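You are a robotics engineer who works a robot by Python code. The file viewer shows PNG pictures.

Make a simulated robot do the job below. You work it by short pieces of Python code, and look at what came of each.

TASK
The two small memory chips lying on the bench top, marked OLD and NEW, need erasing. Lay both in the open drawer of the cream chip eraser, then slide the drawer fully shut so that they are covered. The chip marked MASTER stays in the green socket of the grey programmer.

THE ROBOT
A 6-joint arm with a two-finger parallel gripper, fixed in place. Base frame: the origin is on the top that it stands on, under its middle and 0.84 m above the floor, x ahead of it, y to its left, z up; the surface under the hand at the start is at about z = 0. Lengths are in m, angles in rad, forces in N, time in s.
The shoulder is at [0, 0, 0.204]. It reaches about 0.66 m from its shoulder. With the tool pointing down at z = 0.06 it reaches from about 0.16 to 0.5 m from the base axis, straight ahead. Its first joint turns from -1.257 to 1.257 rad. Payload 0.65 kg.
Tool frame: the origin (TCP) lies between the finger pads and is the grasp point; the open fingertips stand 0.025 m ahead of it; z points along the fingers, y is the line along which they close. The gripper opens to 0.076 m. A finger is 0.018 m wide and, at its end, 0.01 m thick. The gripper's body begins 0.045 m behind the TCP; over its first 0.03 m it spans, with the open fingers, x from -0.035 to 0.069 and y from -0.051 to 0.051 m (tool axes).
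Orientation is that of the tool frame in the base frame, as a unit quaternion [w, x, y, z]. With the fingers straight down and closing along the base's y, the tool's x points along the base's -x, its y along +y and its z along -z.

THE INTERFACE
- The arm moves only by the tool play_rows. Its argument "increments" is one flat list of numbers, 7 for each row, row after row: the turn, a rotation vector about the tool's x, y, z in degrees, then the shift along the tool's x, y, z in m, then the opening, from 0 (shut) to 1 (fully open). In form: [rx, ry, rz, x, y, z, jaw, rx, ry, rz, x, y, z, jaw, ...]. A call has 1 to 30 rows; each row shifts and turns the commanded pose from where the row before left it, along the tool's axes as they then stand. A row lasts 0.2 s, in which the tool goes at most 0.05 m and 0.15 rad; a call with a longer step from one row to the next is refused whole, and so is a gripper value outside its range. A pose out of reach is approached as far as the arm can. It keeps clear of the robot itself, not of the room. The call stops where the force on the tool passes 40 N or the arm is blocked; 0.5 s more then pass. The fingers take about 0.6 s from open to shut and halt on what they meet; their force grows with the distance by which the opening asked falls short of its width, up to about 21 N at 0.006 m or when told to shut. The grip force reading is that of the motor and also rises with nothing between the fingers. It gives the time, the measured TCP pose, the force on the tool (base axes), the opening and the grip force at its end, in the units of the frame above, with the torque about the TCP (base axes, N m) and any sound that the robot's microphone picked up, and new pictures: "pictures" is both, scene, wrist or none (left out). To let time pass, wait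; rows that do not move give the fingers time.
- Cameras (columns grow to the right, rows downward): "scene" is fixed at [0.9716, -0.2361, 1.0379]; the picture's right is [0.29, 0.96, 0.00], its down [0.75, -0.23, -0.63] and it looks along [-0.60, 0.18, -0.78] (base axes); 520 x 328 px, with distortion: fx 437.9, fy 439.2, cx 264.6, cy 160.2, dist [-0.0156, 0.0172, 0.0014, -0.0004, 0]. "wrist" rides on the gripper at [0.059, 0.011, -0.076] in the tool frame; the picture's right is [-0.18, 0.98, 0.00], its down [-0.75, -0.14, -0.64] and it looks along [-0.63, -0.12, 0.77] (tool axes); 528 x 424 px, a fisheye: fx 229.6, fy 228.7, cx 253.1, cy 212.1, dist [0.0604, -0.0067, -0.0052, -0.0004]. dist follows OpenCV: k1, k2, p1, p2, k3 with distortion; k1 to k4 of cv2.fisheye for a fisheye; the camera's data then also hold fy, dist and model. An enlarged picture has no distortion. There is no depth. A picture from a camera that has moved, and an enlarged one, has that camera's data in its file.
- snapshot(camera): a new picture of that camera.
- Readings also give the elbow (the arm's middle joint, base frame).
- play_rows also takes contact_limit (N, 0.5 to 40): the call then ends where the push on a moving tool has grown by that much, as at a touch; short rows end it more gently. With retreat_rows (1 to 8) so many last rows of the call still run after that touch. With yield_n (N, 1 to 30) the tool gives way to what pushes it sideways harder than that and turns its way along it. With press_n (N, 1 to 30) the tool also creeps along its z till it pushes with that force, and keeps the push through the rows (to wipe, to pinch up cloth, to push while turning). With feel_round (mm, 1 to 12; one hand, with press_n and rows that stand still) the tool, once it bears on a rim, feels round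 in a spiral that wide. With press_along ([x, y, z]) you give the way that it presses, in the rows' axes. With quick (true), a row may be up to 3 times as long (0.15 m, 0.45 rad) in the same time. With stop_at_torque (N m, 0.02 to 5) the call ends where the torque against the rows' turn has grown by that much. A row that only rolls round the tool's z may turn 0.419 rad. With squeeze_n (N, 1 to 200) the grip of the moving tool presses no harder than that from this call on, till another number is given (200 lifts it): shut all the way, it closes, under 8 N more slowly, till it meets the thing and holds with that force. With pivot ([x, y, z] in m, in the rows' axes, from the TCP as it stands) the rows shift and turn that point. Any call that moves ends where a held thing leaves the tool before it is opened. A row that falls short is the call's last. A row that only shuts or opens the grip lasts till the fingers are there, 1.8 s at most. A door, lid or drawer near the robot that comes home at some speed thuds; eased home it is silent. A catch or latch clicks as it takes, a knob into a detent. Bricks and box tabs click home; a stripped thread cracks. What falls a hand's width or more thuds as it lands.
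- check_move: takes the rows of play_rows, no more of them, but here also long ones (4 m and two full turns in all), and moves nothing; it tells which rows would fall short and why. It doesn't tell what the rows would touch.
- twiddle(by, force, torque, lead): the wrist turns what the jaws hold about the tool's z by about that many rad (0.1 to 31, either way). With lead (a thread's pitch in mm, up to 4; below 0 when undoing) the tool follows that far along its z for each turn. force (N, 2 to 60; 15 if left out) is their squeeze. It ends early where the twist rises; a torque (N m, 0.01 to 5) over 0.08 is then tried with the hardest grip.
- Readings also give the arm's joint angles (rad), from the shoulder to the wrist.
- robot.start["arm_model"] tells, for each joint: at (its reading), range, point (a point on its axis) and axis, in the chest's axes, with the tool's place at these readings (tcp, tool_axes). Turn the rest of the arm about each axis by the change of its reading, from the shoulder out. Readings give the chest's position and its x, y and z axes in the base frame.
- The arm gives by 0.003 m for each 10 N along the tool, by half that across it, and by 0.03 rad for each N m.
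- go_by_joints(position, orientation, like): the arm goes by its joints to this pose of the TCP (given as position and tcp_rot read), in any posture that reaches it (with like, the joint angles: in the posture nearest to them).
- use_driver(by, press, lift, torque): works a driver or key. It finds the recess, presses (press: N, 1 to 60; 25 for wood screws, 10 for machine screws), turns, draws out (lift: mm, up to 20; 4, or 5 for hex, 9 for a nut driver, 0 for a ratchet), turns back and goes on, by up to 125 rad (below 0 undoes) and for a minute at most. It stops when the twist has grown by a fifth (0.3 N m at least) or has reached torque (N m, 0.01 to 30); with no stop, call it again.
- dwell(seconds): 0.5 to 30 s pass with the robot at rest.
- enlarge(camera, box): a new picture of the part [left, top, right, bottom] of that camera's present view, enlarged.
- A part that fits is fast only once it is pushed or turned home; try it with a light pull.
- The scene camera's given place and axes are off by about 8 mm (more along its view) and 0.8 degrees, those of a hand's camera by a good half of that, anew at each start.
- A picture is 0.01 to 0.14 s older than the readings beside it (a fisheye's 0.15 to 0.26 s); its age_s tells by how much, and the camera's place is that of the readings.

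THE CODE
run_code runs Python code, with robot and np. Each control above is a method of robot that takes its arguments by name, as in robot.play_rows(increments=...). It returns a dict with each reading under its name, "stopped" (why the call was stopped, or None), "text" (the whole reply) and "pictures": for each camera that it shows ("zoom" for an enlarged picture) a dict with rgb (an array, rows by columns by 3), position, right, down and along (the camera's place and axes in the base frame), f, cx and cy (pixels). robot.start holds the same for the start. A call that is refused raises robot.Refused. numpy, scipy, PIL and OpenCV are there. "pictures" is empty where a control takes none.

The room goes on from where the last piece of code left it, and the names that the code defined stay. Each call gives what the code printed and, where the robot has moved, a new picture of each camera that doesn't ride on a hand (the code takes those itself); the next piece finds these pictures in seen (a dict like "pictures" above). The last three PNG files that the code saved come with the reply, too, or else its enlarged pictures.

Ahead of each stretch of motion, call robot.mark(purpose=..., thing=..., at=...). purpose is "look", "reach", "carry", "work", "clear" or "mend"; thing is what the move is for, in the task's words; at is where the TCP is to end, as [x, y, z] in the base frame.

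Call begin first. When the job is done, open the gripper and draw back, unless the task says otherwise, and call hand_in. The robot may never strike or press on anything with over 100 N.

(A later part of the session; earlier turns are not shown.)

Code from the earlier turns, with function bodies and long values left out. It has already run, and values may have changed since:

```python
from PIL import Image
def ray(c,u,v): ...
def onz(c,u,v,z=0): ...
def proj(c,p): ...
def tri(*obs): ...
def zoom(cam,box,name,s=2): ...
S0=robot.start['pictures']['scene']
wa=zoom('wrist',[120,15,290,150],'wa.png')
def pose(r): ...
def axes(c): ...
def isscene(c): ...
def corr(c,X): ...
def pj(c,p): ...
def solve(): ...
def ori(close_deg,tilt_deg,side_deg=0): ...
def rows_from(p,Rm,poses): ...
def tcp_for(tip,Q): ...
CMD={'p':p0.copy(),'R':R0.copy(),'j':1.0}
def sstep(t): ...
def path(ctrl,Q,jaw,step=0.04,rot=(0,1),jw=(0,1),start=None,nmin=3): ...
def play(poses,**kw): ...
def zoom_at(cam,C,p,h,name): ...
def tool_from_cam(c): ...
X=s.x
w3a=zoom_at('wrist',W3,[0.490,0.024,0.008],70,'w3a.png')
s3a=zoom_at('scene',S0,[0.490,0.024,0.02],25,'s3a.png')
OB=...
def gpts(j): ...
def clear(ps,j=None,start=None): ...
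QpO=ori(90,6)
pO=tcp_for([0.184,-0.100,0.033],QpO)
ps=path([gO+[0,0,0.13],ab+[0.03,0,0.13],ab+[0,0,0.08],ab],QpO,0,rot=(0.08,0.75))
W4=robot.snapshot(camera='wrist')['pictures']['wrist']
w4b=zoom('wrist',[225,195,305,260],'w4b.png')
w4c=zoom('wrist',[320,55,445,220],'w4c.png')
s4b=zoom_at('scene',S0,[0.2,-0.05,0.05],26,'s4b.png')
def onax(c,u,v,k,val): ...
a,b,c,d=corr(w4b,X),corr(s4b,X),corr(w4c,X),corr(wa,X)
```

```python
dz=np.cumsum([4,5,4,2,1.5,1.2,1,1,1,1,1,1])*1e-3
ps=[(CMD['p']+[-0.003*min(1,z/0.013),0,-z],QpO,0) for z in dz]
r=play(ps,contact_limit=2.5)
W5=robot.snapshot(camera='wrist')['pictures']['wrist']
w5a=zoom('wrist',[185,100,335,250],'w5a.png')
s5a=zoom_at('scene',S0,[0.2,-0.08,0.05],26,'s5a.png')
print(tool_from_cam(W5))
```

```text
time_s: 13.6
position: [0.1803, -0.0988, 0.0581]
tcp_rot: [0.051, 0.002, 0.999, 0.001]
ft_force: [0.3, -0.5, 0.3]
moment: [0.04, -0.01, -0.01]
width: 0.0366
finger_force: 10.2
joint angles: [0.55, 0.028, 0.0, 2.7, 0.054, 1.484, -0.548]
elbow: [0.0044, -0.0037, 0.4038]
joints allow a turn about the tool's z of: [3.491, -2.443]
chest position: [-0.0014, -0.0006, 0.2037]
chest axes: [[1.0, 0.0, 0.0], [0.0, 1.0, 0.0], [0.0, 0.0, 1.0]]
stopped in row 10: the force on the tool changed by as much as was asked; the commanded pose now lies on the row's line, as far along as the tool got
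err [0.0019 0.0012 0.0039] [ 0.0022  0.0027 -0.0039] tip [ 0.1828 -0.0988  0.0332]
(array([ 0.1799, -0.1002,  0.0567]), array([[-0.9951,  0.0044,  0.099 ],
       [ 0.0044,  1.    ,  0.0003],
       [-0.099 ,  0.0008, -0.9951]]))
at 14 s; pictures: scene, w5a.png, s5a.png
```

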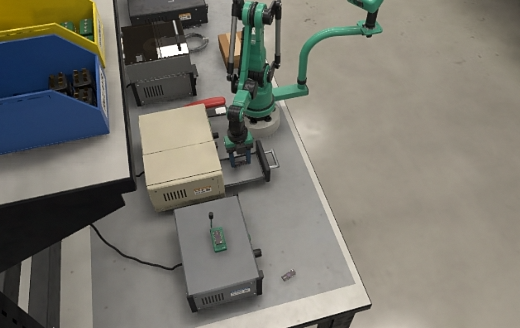

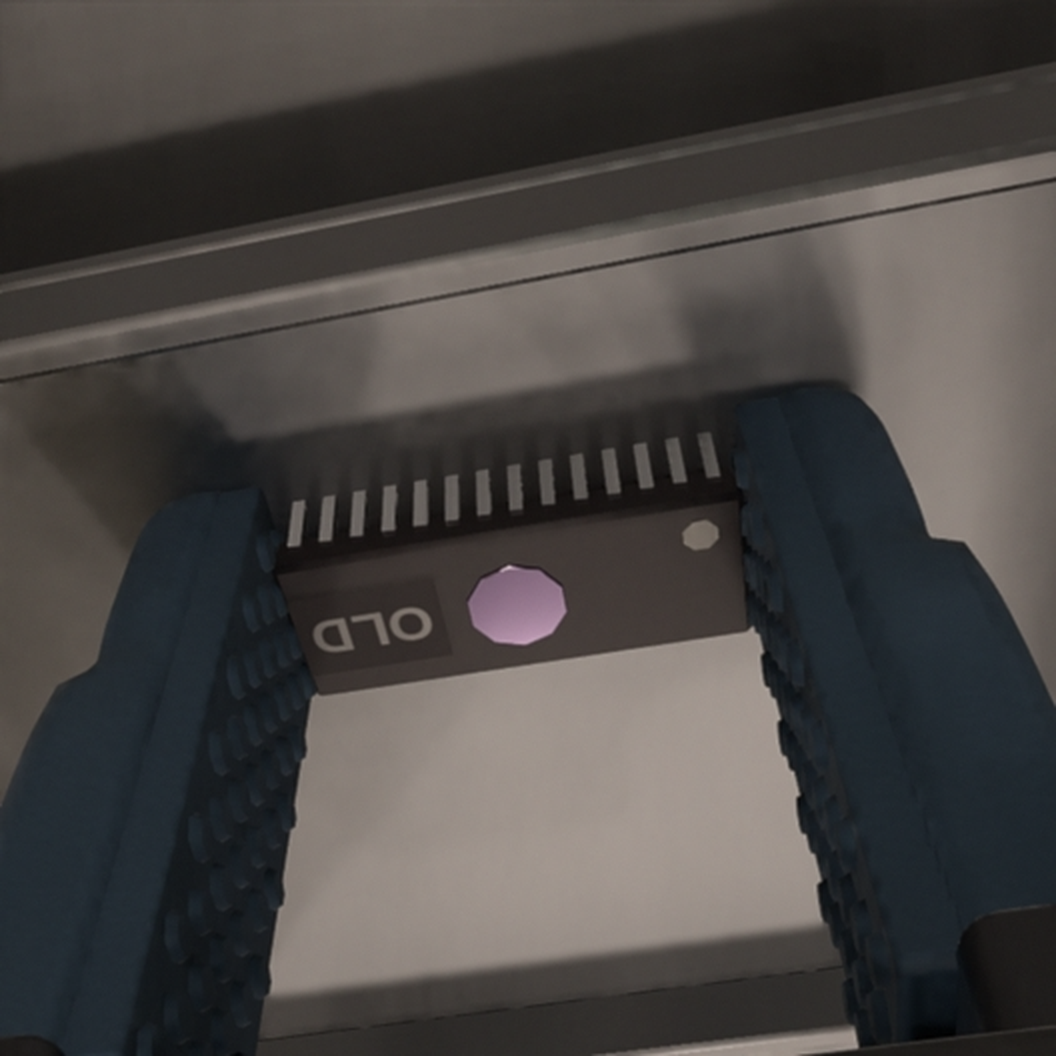

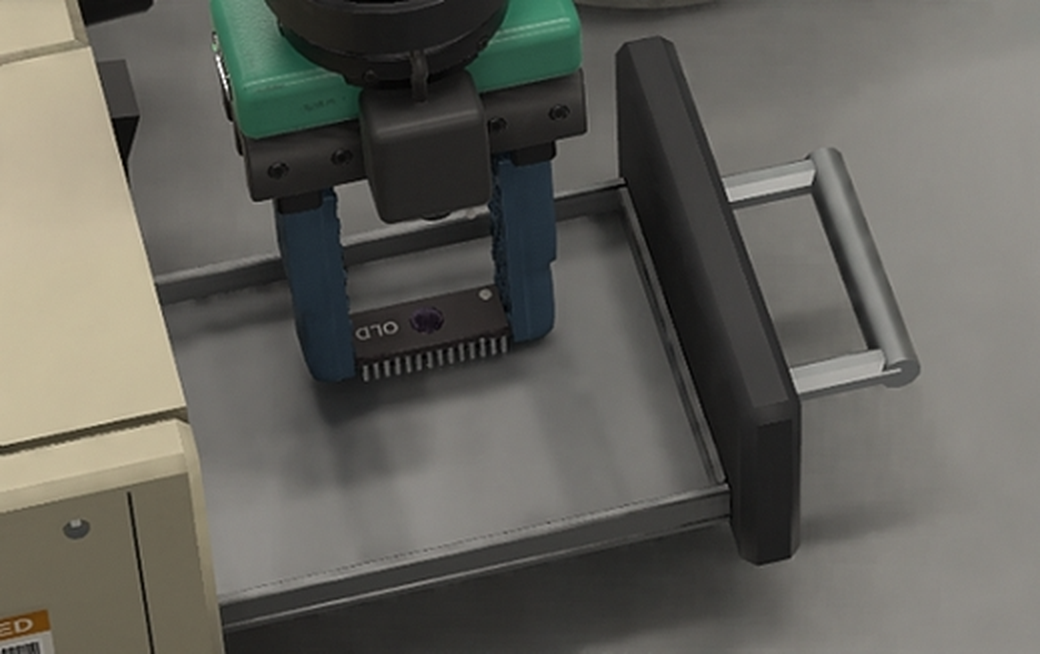

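```python
CMD.update(p=np.array([ps[-1][0][0],ps[-1][0][1],0.0578]),R=QpO,j=0)
QN=ori(109.5,20)
gN=tcp_for([0.541,-0.0596,0.0028],QN)
preN=gN-QN[:,2]*0.03
st=dict(p=CMD['p'].copy(),R=QpO,j=0.66)
ps2=path([st['p']+[0,0,0.08],st['p']+[0.03,0.0,0.14],preN+[-0.06,0.03,0.10],preN],QN,0.66,rot=(0.2,0.9),start=st)
print(len(ps2),clear(ps2,start=st),robot.check_move(increments=rows_from(CMD['p'],CMD['R'],ps2+[(gN,QN,0.66)]))['text'])
print(clear([(gN,QN,0.66)],start=dict(p=preN,R=QN,j=0.66)))
print(np.array([p[0] for p in ps2]))
```

```text
16 {'eraser': 0.02, 'plate': 0.015, 'handle': 0.031, 'wall1': 0.013, 'wall2': 0.057, 'prog': 0.017, 'knob': 0.015, 'sw': 0.014, 'eknob': 0.014} every row is in reach
{'eraser': 0.171, 'plate': 0.16, 'handle': 0.193, 'wall1': 0.267, 'wall2': 0.179, 'prog': 0.017, 'knob': 0.011, 'sw': 0.011, 'eknob': 0.285}
[[ 0.1786 -0.1     0.0672]
 [ 0.1801 -0.0999  0.0836]
 [ 0.1861 -0.099   0.1054]
 [ 0.2018 -0.0964  0.128 ]
 [ 0.2285 -0.0916  0.1444]
 [ 0.2618 -0.0855  0.1526]
 [ 0.2982 -0.0791  0.1543]
 [ 0.3355 -0.0728  0.151 ]
 [ 0.3724 -0.0673  0.1437]
 [ 0.4075 -0.0629  0.1332]
 [ 0.4398 -0.0598  0.1201]
 [ 0.468  -0.0585  0.1053]
 [ 0.4909 -0.059   0.0896]
 [ 0.5077 -0.061   0.0745]
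 [ 0.5182 -0.0638  0.0621]
 [ 0.5233 -0.0659  0.0545]]
at 14 s; pictures: scene
```

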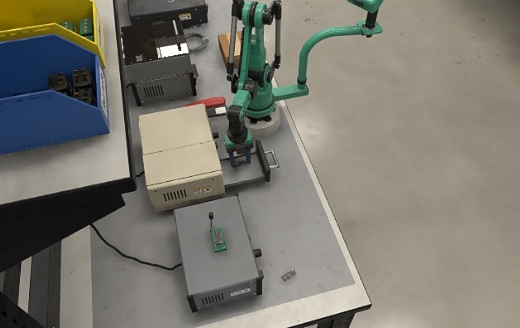

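```python
robot.mark(purpose='clear',thing='memory chip marked OLD',at=[float(v) for v in CMD['p']])
r=play([(CMD['p'],QpO,0.66)])
assert r['width']>0.045
preN=gN+[-0.003,0.001,0.03]
ps2=path([st['p']+[0,0,0.08],st['p']+[0.03,0.0,0.14],preN+[-0.04,0.03,0.10],preN],QN,0.66,rot=(0.2,0.9))
cl=clear(ps2);cm=robot.check_move(increments=rows_from(CMD['p'],CMD['R'],ps2))['text'];print(cl,cm)
assert min(cl.values())>0.01 and cm.startswith('every')
robot.mark(purpose='reach',thing='memory chip marked NEW',at=[float(v) for v in gN])
r=play(ps2)
W6=robot.snapshot(camera='wrist')['pictures']['wrist']
Image.fromarray(W6['rgb']).resize((1056,848),Image.LANCZOS).save('w6.png')
w6a=zoom_at('wrist',W6,[0.539,-0.0595,0.008],60,'w6a.png')
s6a=zoom_at('scene',S0,[0.52,-0.07,0.05],35,'s6a.png')
print(tool_from_cam(W6))
```

```text
time_s: 14.5
position: [0.1803, -0.0988, 0.0581]
tcp_rot: [0.051, 0.002, 0.999, 0.001]
ft_force: [-0.3, -1.2, 0.2]
mean force: [0.08, -0.28, 0.21]
moment: [0.03, 0.0, 0.05]
width: 0.0503
finger_force: 0.1
joint angles: [0.55, 0.028, 0.0, 2.7, 0.054, 1.484, -0.548]
elbow: [0.0044, -0.0037, 0.4038]
joints allow a turn about the tool's z of: [3.491, -2.443]
chest position: [-0.0014, -0.0006, 0.2037]
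chest axes: [[1.0, 0.0, 0.0], [0.0, 1.0, 0.0], [0.0, 0.0, 1.0]]
err [0.0019 0.0012 0.0003] [ 0.0022  0.0027 -0.0039] tip [ 0.1828 -0.0988  0.0332]
{'eraser': 0.02, 'plate': 0.015, 'handle': 0.031, 'wall1': 0.013, 'wall2': 0.057, 'prog': 0.021, 'knob': 0.018, 'sw': 0.019, 'eknob': 0.014} every row is in reach
time_s: 18.2
position: [0.5299, -0.0591, 0.0592]
tcp_rot: [0.173, -0.166, 0.97, 0.029]
ft_force: [0.3, -0.3, -0.3]
moment: [0.0, 0.02, 0.0]
width: 0.0503
finger_force: 0.0
joint angles: [0.162, 1.251, 0.0, 1.838, 0.175, 1.265, -0.527]
elbow: [0.1872, -0.032, 0.2683]
joints allow a turn about the tool's z of: [3.491, -2.443]
chest position: [-0.0014, -0.0006, 0.2037]
chest axes: [[1.0, 0.0, 0.0], [0.0, 1.0, 0.0], [0.0, 0.0, 1.0]]
err [-0.      0.0024  0.0029] [ 0.0001 -0.0039 -0.0016] tip [ 0.5381 -0.0563  0.0357]
(array([ 0.5302, -0.0585,  0.0575]), array([[-0.887 , -0.3312,  0.3217],
       [-0.311 ,  0.9436,  0.114 ],
       [-0.3413,  0.0011, -0.9399]]))
at 18 s; pictures: scene, w6.png, w6a.png, s6a.png
```

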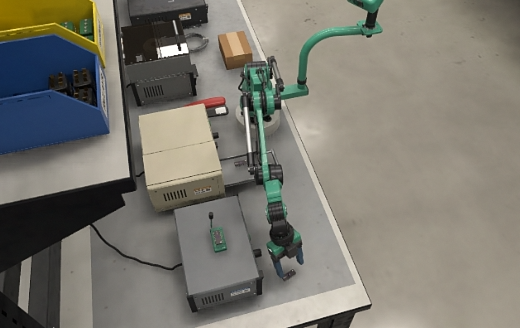

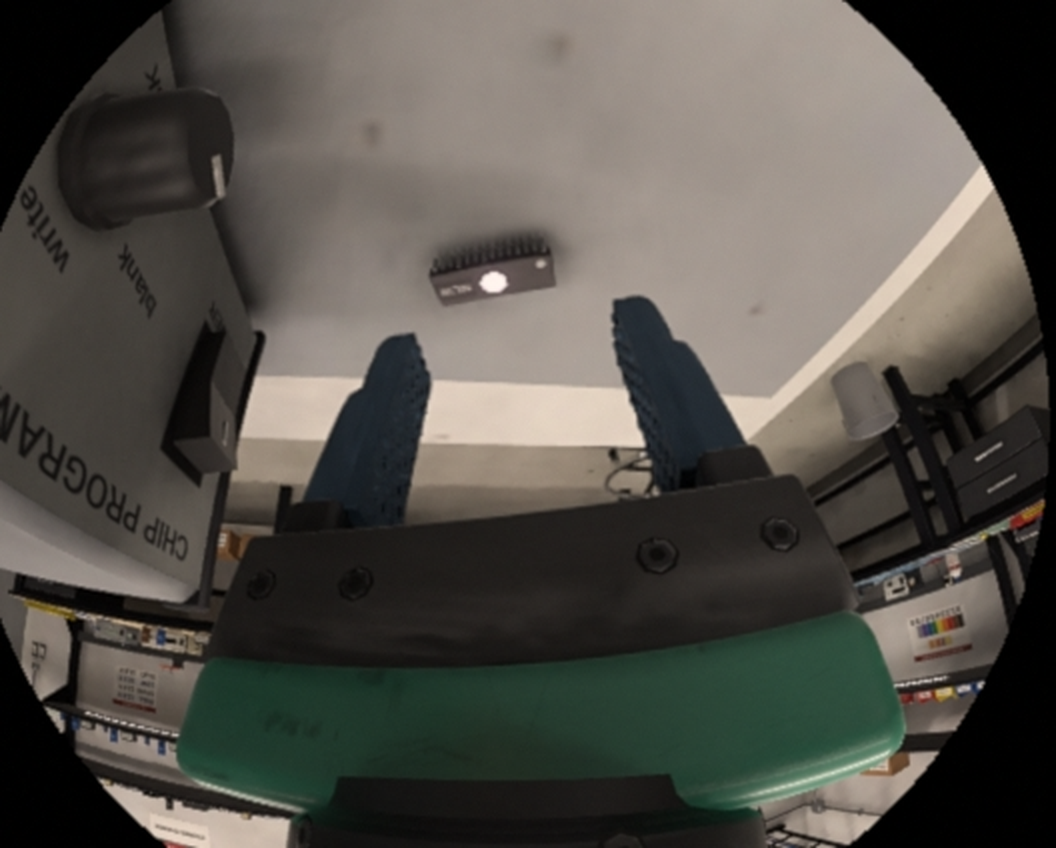

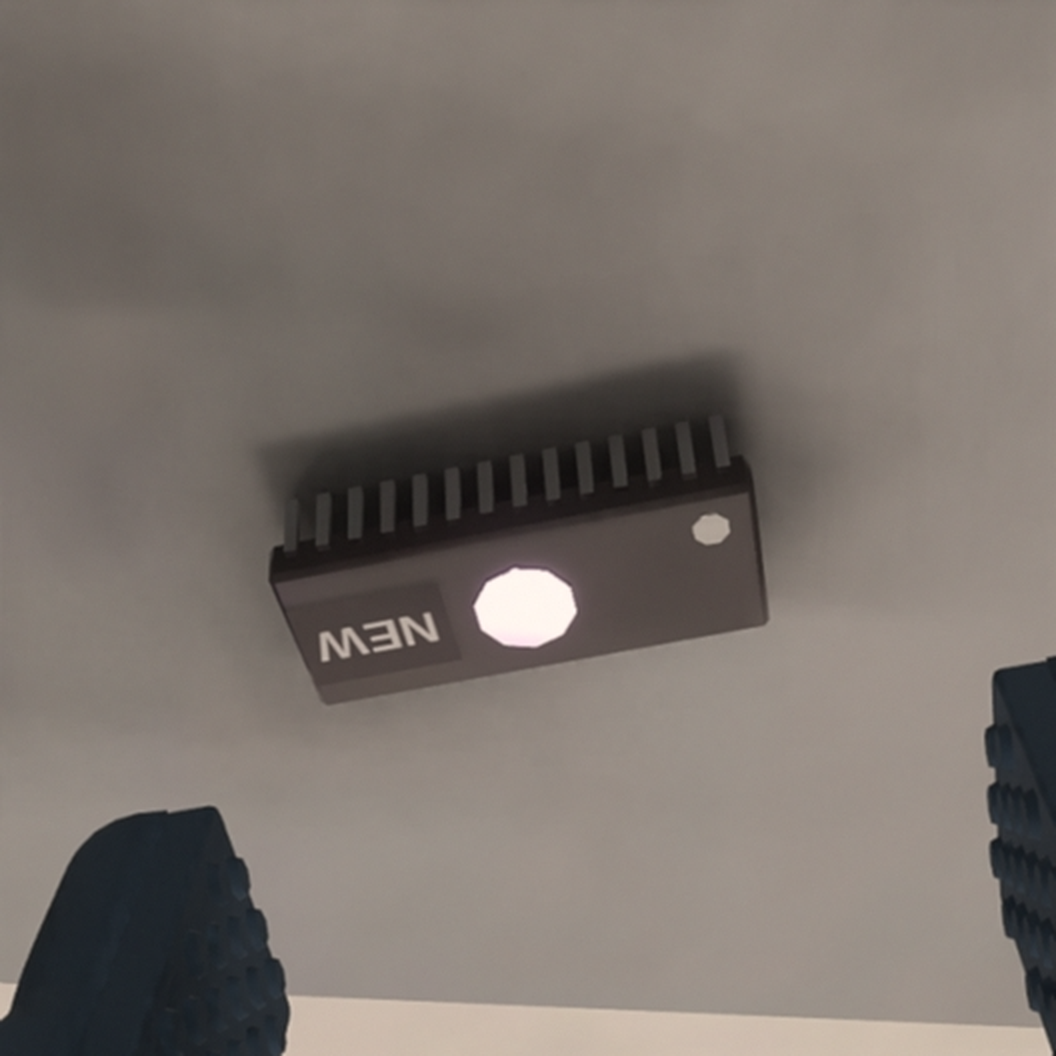

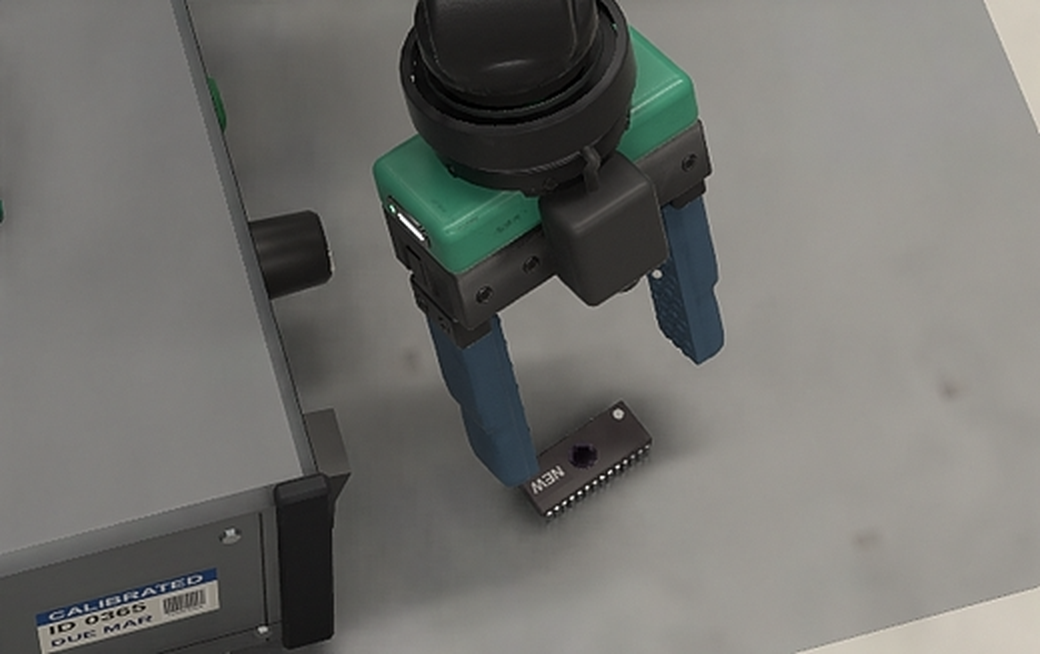

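```python
a,b=corr(w6a,X),corr(s6a,X)
T={}
for k,v in {'fl':(289,1025,538,474),'fr':(998,893,698,365),'win':(525,607,584,455),'dot':(711,529,618,413),'cl':(326,704,544,512),'cr':(768,623,652,438),'pin':(295,500,0,0)}.items():
    if k!='pin': T[k]=tri((a,*v[:2]),(b,*v[2:]));print(k,T[k])
for z in (-0.002,0,0.002): print(z,np.linalg.norm(onz(a,294,500,z)-onz(a,715,416,z))/13)
pc,Rc=tool_from_cam(W6);print('tip',pc+Rc@[0,0,.025],'hi corner',pc+Rc@[-.009,0,.025],(T['fl'][0]+T['fr'][0])/2)
print('knob',tri((corr(W6,X),104,73),(b,325,247)))
print('switch',tri((corr(W6,X),117,234),(b,350,470)))
```

```text
fl (array([ 0.5544, -0.0775,  0.0385]), [6.110774873852478e-05, 6.110774873849156e-05])
fr (array([ 0.5364, -0.0289,  0.0379]), [0.000927928422595678, 0.0009279284225956821])
win (array([ 0.5402, -0.0601,  0.0091]), [0.0006070669045552103, 0.0006070669045551993])
dot (array([ 0.5313, -0.0477,  0.0094]), [0.0005311798259690296, 0.0005311798259690642])
cl (array([ 0.5524, -0.0747,  0.0083]), [0.0004550041031859506, 0.0004550041031859739])
cr (array([ 0.5403, -0.0409,  0.0086]), [0.0005669180896620089, 0.0005669180896620331])
-0.002 0.002541309787130003
0 0.002496994625212451
0.002 0.002452679463294898
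tip [ 0.5383 -0.0556  0.034 ] hi corner [ 0.5462 -0.0528  0.037 ] [ 0.5454 -0.0532  0.0382]
knob (array([ 0.4806, -0.1153,  0.0451]), [0.0003746408395892926, 0.0003746408395893725])
switch (array([ 0.5522, -0.1273,  0.0656]), [0.00022303600562267282, 0.00022303600562272984])
at 18 s; pictures: none, as the robot has not moved
```

```python
gN=CMD['p']+[0.0044,-0.0034,-0.0306]
robot.mark(purpose='reach',thing='memory chip marked NEW',at=[float(v) for v in gN])
r=play(path([gN],QN,0.66,step=0.006),contact_limit=3)
W7=robot.snapshot(camera='wrist')['pictures']['wrist']
w7a=zoom_at('wrist',W7,[0.540,-0.06,0.008],75,'w7a.png')
s7a=zoom_at('scene',S0,[0.54,-0.06,0.02],25,'s7a.png')
print(tool_from_cam(W7))
```

```text
time_s: 20.3
position: [0.5345, -0.0635, 0.0269]
tcp_rot: [0.173, -0.166, 0.97, 0.029]
ft_force: [1.3, 0.2, 0.9]
moment: [-0.04, -0.05, 0.02]
width: 0.0503
finger_force: 0.0
joint angles: [0.171, 1.393, 0.0, 1.861, 0.176, 1.265, -0.536]
elbow: [0.1932, -0.0333, 0.2381]
joints allow a turn about the tool's z of: [3.491, -2.443]
chest position: [-0.0014, -0.0006, 0.2037]
chest axes: [[1.0, 0.0, 0.0], [0.0, 1.0, 0.0], [0.0, 0.0, 1.0]]
err [0.0002 0.0014 0.0012] [ 0.0001 -0.0039 -0.0016] tip [ 0.5427 -0.0607  0.0034]
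(array([ 0.536 , -0.0635,  0.0265]), array([[-0.8867, -0.3324,  0.3213],
       [-0.3122,  0.9431,  0.1141],
       [-0.341 ,  0.0008, -0.9401]]))
at 20 s; pictures: scene, w7a.png, s7a.png
```

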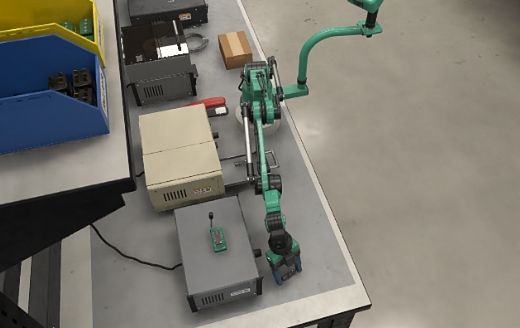

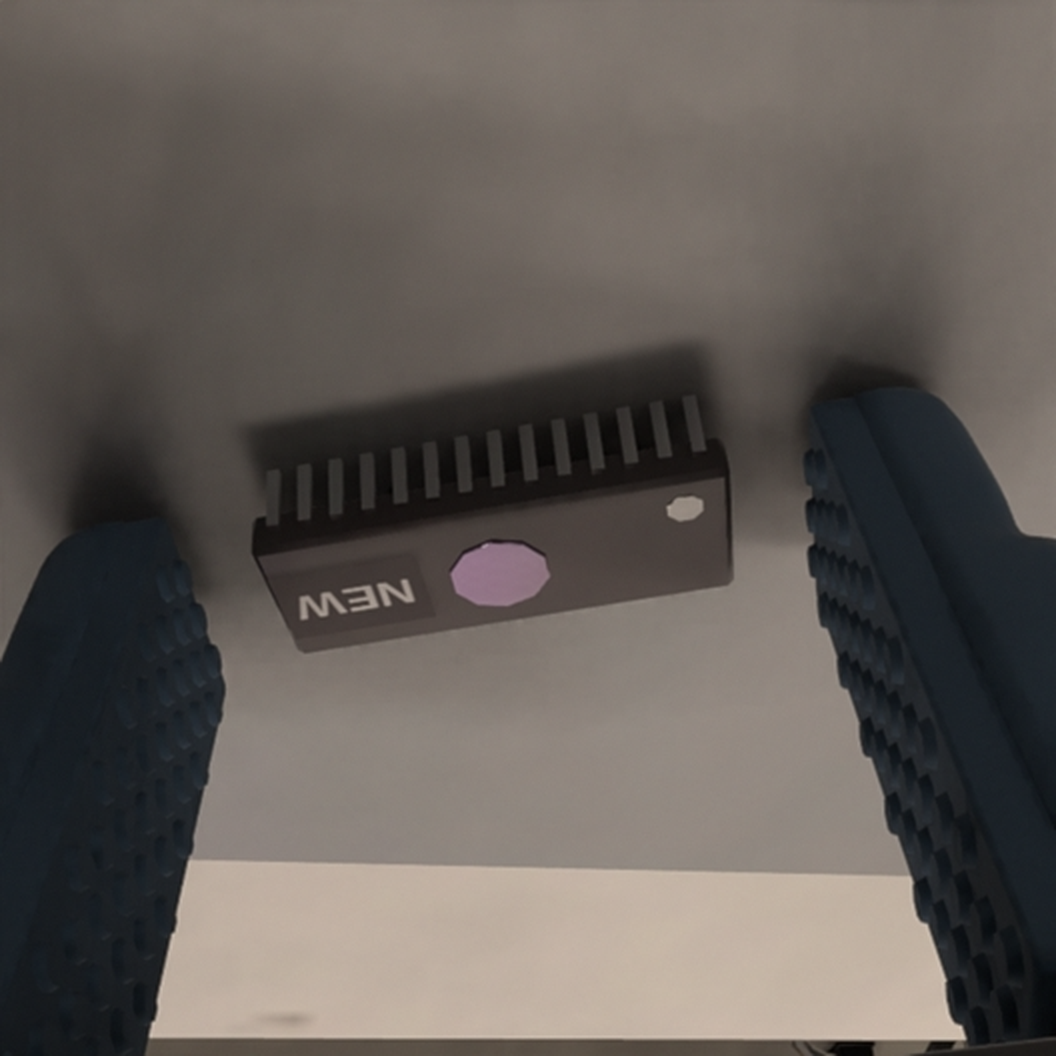

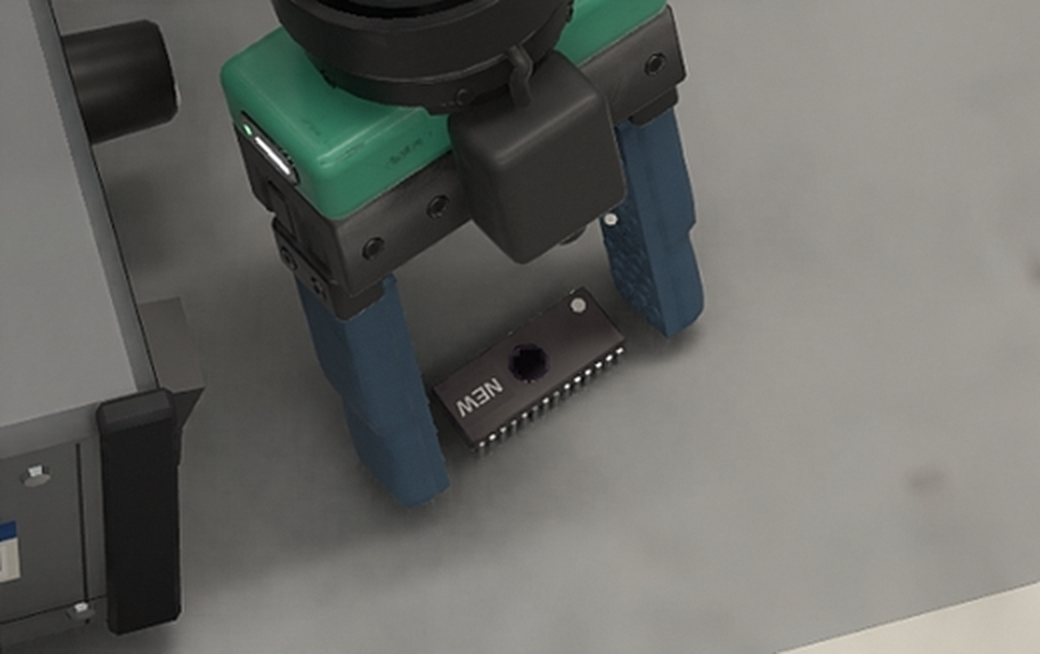

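```python
a,b=corr(w7a,X),corr(s7a,X)
for k,v in {'fl':(226,686,448,486),'fr':(818,590,669,337),'win':(500,573,527,363),'dot':(685,508,578,305)}.items():
    print(k,tri((a,*v[:2]),(b,*v[2:])))
r=play([(CMD['p'],QN,0.0)],squeeze_n=10)
W8=robot.snapshot(camera='wrist')['pictures']['wrist']
w8a=zoom('wrist',[185,100,335,250],'w8a.png')
s8a=zoom_at('scene',S0,[0.54,-0.06,0.02],25,'s8a.png')
s8b=zoom_at('scene',S0,[0.2,-0.08,0.05],26,'s8b.png')
QpN=ori(90,20)
pN=tcp_for([0.222,-0.100,0.0357],QpN)
ab=pN+[0,0,0.015]
OB['old']=([0.175,-0.119,0.03],[0.192,-0.081,0.042])
ps=path([gN+[-0.015,0.01,0.13],ab+[0.03,0.02,0.13],ab+[0,0,0.08],ab],QpN,0,rot=(0.05,0.6))
print(len(ps),clear(ps,0.5),robot.check_move(increments=rows_from(CMD['p'],CMD['R'],ps+[(pN,QpN,0)]))['text'])
print(clear([(pN,QpN,0.66)],start=dict(p=ab,R=QpN,j=0.66)))
```

```text
fl (array([ 0.559 , -0.082 ,  0.0071]), [0.0005185893972633306, 0.0005185893972633373])
fr (array([ 0.5419, -0.0333,  0.0072]), [0.0012449198870188945, 0.0012449198870188502])
win (array([ 0.5402, -0.061 ,  0.0087]), [0.0008444836195188496, 0.0008444836195188937])
dot (array([ 0.5316, -0.0483,  0.0088]), [0.0010819252505003718, 0.0010819252505004217])
time_s: 22.1
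position: [0.5346, -0.0635, 0.0269]
tcp_rot: [0.173, -0.166, 0.97, 0.029]
ft_force: [-0.2, -0.1, 0.3]
mean force: [0.06, -0.06, 0.11]
moment: [0.0, 0.03, 0.02]
width: 0.0364
finger_force: 10.7
joint angles: [0.169, 1.393, 0.0, 1.859, 0.176, 1.265, -0.536]
elbow: [0.1963, -0.0351, 0.2405]
joints allow a turn about the tool's z of: [3.491, -2.443]
chest position: [-0.0014, -0.0006, 0.2037]
chest axes: [[1.0, 0.0, 0.0], [0.0, 1.0, 0.0], [0.0, 0.0, 1.0]]
err [0.0003 0.0014 0.0012] [ 0.0001 -0.0039 -0.0016] tip [ 0.5428 -0.0607  0.0034]
16 {'eraser': 0.02, 'plate': 0.021, 'handle': 0.04, 'wall1': 0.052, 'wall2': 0.019, 'prog': 0.015, 'knob': 0.009, 'sw': 0.008, 'eknob': 0.023, 'old': 0.022} every row is in reach
{'eraser': 0.02, 'plate': 0.015, 'handle': 0.031, 'wall1': 0.044, 'wall2': 0.017, 'prog': 0.09, 'knob': 0.24, 'sw': 0.29, 'eknob': 0.023, 'old': 0.018}
at 22 s; pictures: scene, w8a.png, s8a.png, s8b.png
```

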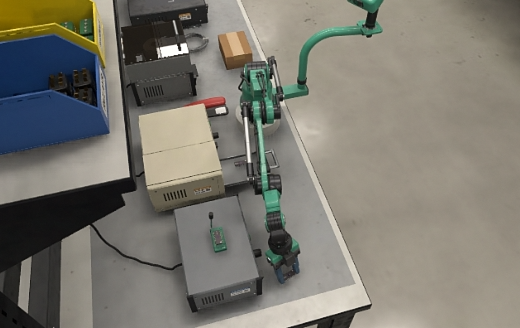

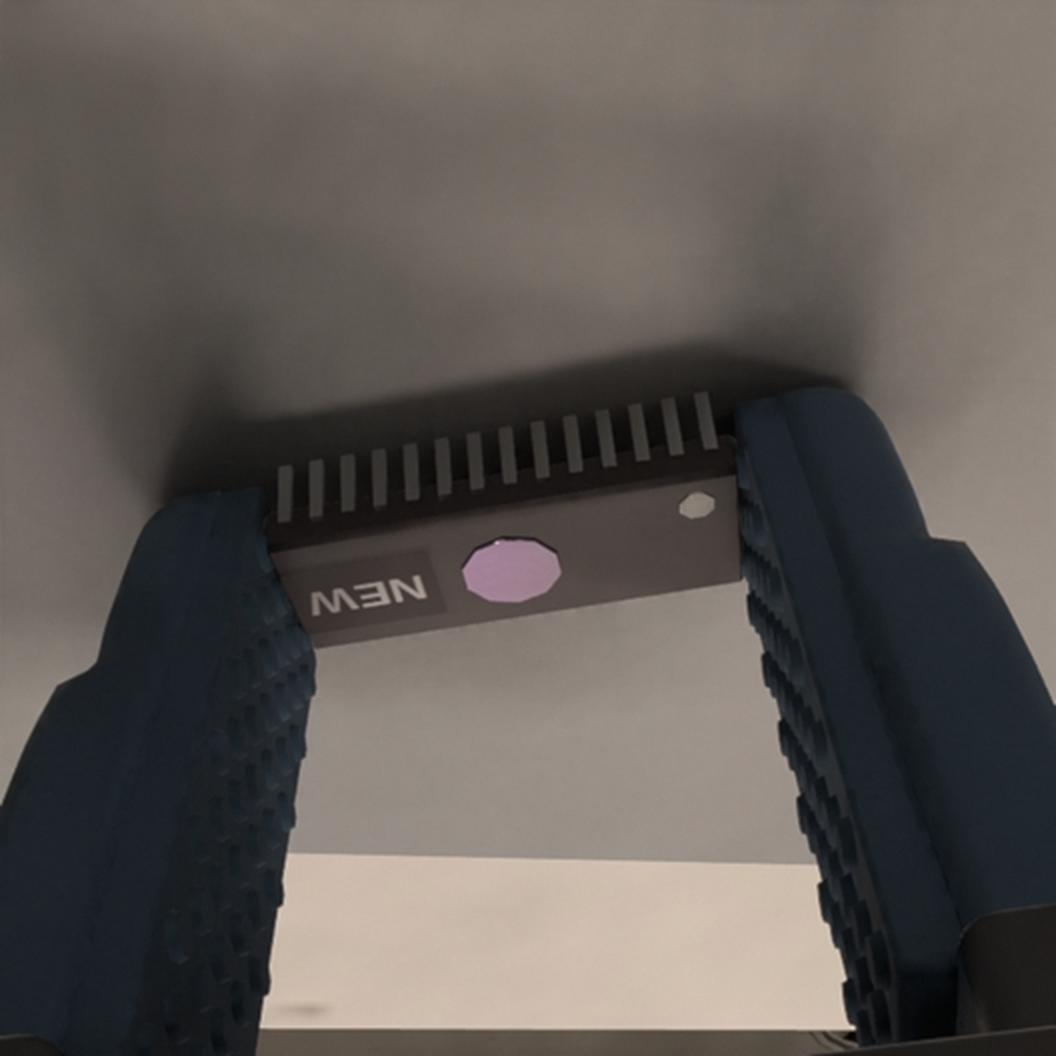

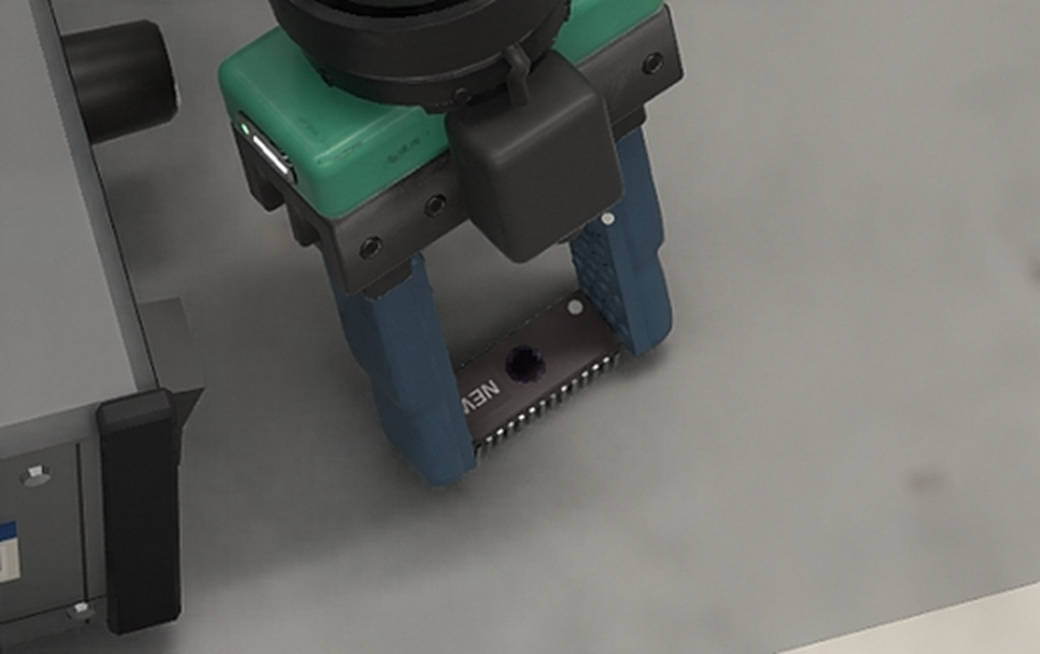

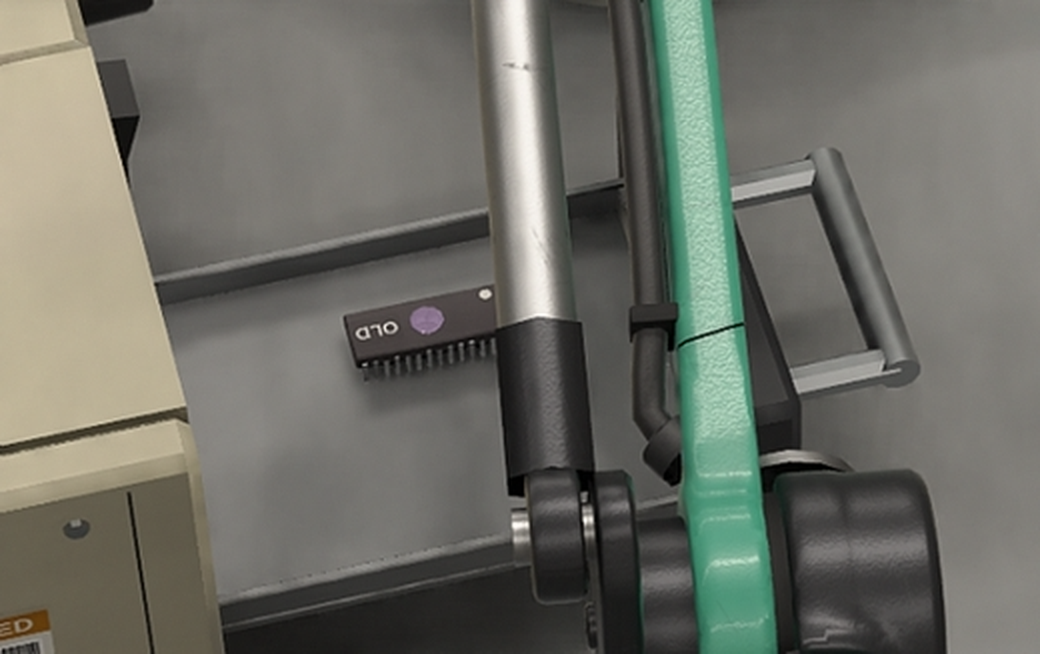

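```python
ps=path([gN+[-0.015,0.025,0.13],ab+[0.03,0.02,0.13],ab+[0,0,0.08],ab],QpN,0,rot=(0.05,0.6))
cl=clear(ps,0.5);cm=robot.check_move(increments=rows_from(CMD['p'],CMD['R'],ps))['text'];print(cl,cm)
assert min(cl.values())>=0.008 and cm.startswith('every')
robot.mark(purpose='carry',thing='memory chip marked NEW',at=[float(v) for v in pN])
r=play(ps)
W9=robot.snapshot(camera='wrist')['pictures']['wrist']
Image.fromarray(W9['rgb']).resize((1056,848),Image.LANCZOS).save('w9.png')
w9a=zoom('wrist',[185,100,335,250],'w9a.png')
s9a=zoom_at('scene',S0,[0.2,-0.09,0.06],36,'s9a.png')
print(tool_from_cam(W9))
```

```text
{'eraser': 0.02, 'plate': 0.021, 'handle': 0.04, 'wall1': 0.052, 'wall2': 0.019, 'prog': 0.015, 'knob': 0.01, 'sw': 0.009, 'eknob': 0.023, 'old': 0.022} every row is in reach
time_s: 25.8
position: [0.2141, -0.1003, 0.0741]
tcp_rot: [0.174, -0.001, 0.985, 0.003]
ft_force: [-0.7, 0.1, -0.4]
moment: [0.0, -0.01, 0.03]
width: 0.0364
finger_force: 10.4
joint angles: [0.571, -0.065, 0.0, 2.623, 0.199, 1.283, -0.604]
elbow: [-0.0116, 0.0091, 0.4057]
joints allow a turn about the tool's z of: [3.491, -2.269]
chest position: [-0.0014, -0.0006, 0.2037]
chest axes: [[1.0, 0.0, 0.0], [0.0, 1.0, 0.0], [0.0, 0.0, 1.0]]
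err [ 0.0007 -0.0003 -0.0001] [ 0.0056 -0.0006  0.003 ] tip [ 0.2227 -0.1001  0.0506]
(array([ 0.2136, -0.0987,  0.0736]), array([[-0.9409, -0.0038,  0.3385],
       [-0.002 ,  1.    ,  0.0057],
       [-0.3386,  0.0047, -0.9409]]))
at 26 s; pictures: scene, w9.png, w9a.png, s9a.png
```

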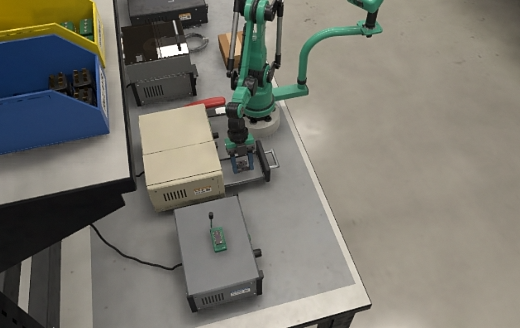

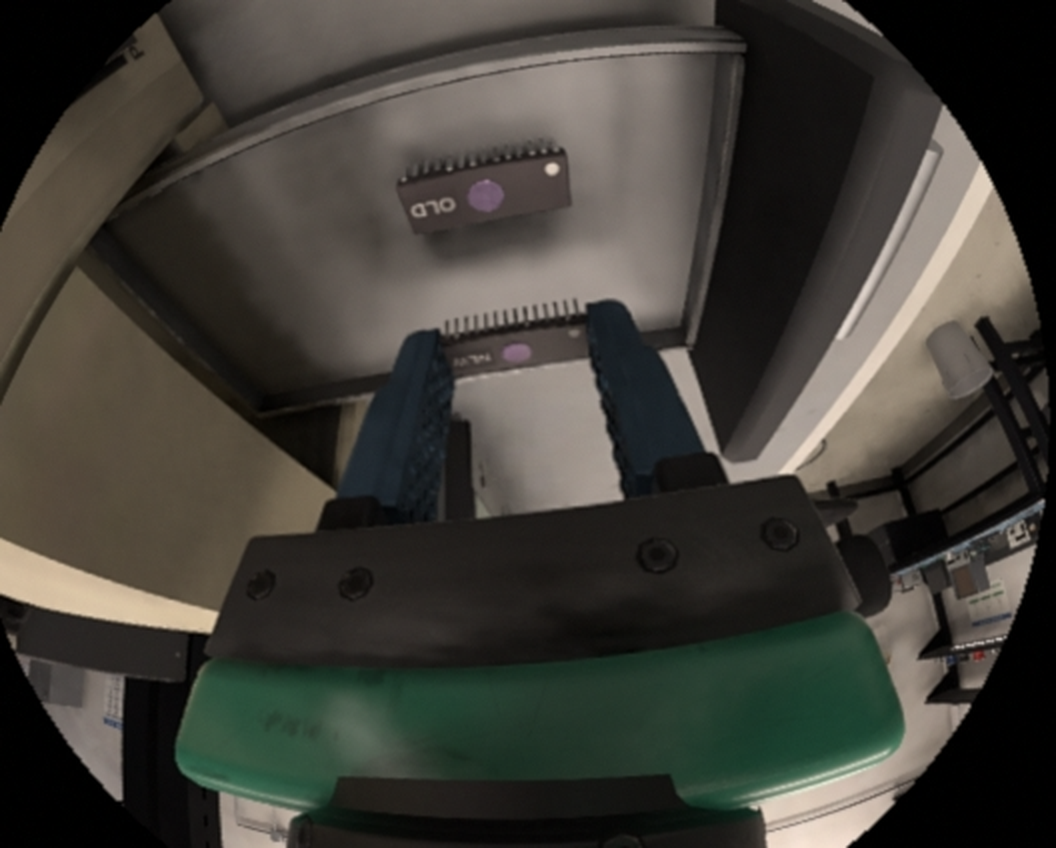

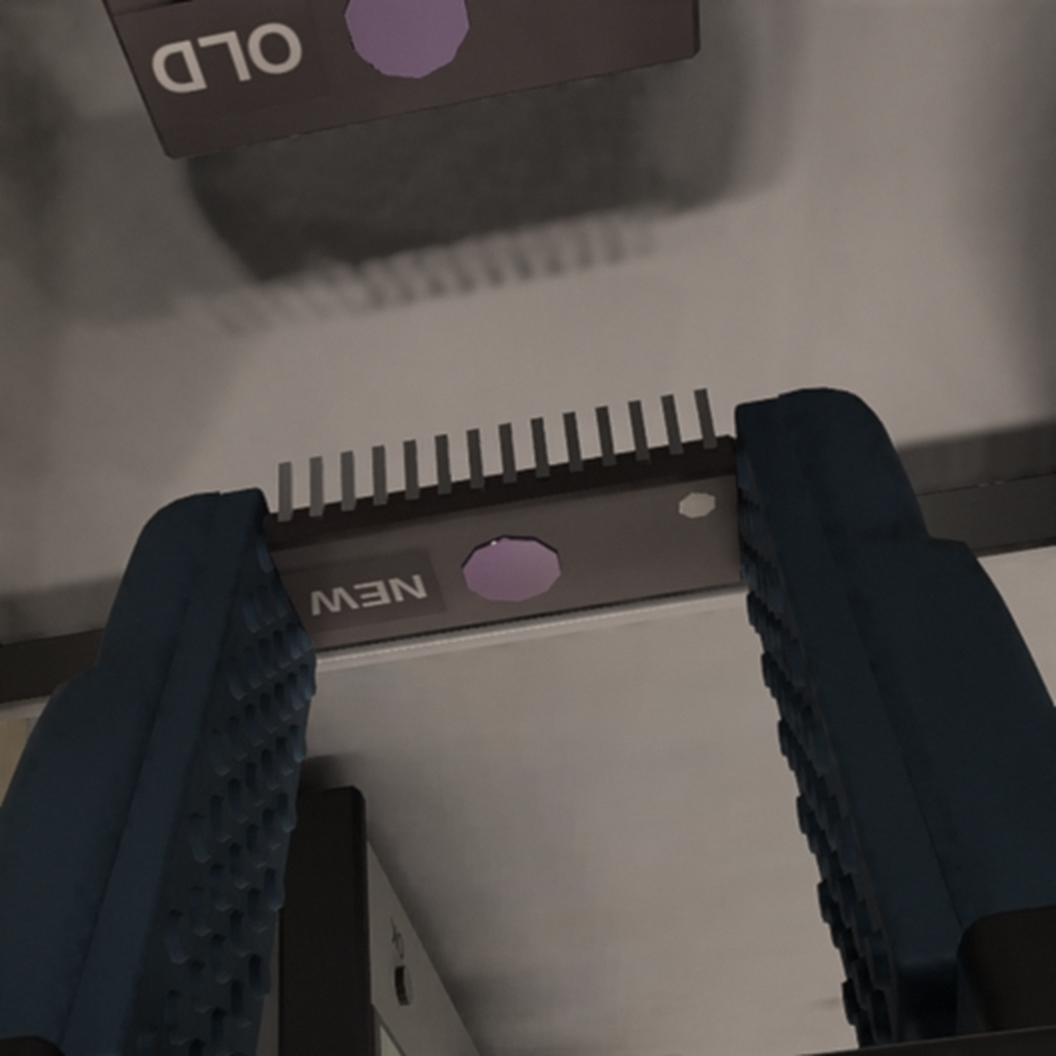

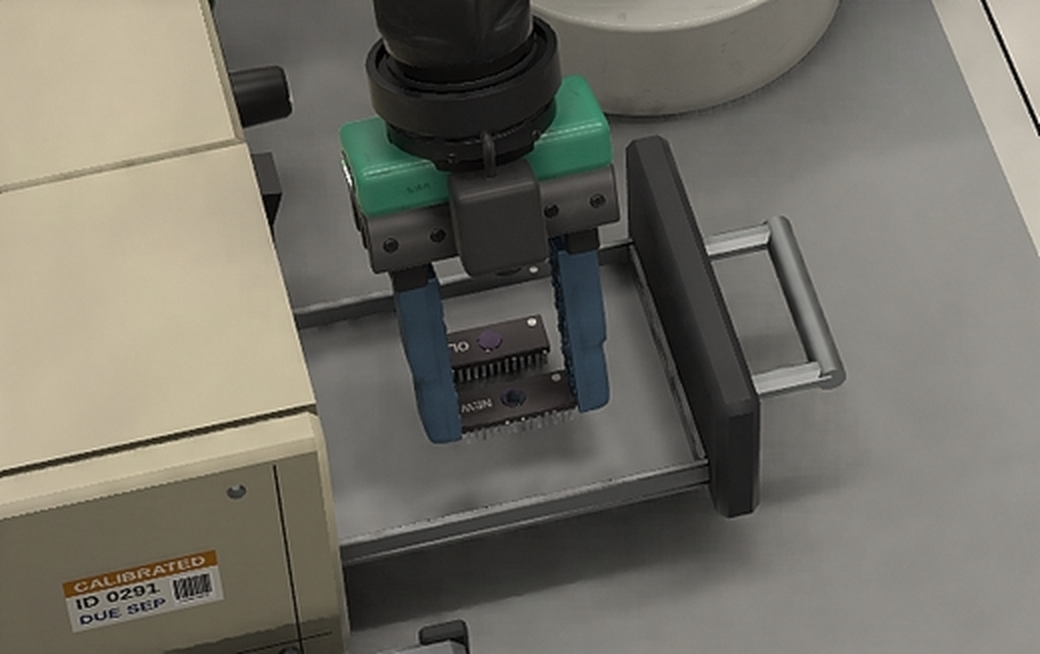

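```python
dz=np.cumsum([3.5,4.5,3,1.8,1.2,1,0.8,0.7,0.6])*1e-3
ps=[(CMD['p']+[0,0,-z],QpN,0) for z in dz]
r=play(ps,contact_limit=2.0)
w10a=zoom('wrist',[185,100,335,250],'w10a.png')
s10a=zoom_at('scene',S0,[0.2,-0.08,0.05],26,'s10a.png')
print(tool_from_cam(w10a))
```

```text
time_s: 28.3
position: [0.2139, -0.1012, 0.0594]
tcp_rot: [0.174, -0.001, 0.985, 0.003]
ft_force: [-0.2, 0.1, 0.2]
moment: [-0.02, 0.02, 0.0]
width: 0.0364
finger_force: 10.3
joint angles: [0.576, 0.099, 0.0, 2.798, 0.201, 1.283, -0.607]
elbow: [0.0176, -0.0133, 0.404]
joints allow a turn about the tool's z of: [3.491, -2.269]
chest position: [-0.0014, -0.0006, 0.2037]
chest axes: [[1.0, 0.0, 0.0], [0.0, 1.0, 0.0], [0.0, 0.0, 1.0]]
stopped in row 9: the force on the tool changed by as much as was asked; the commanded pose now lies on the row's line, as far along as the tool got
err [ 0.0005 -0.0012  0.0023] [ 0.0056 -0.0006  0.003 ] tip [ 0.2225 -0.101   0.0359]
(array([ 0.2134, -0.1007,  0.0588]), array([[-0.9409, -0.0033,  0.3387],
       [-0.0012,  1.    ,  0.0063],
       [-0.3387,  0.0055, -0.9409]]))
at 28 s; pictures: scene, w10a.png, s10a.png
```

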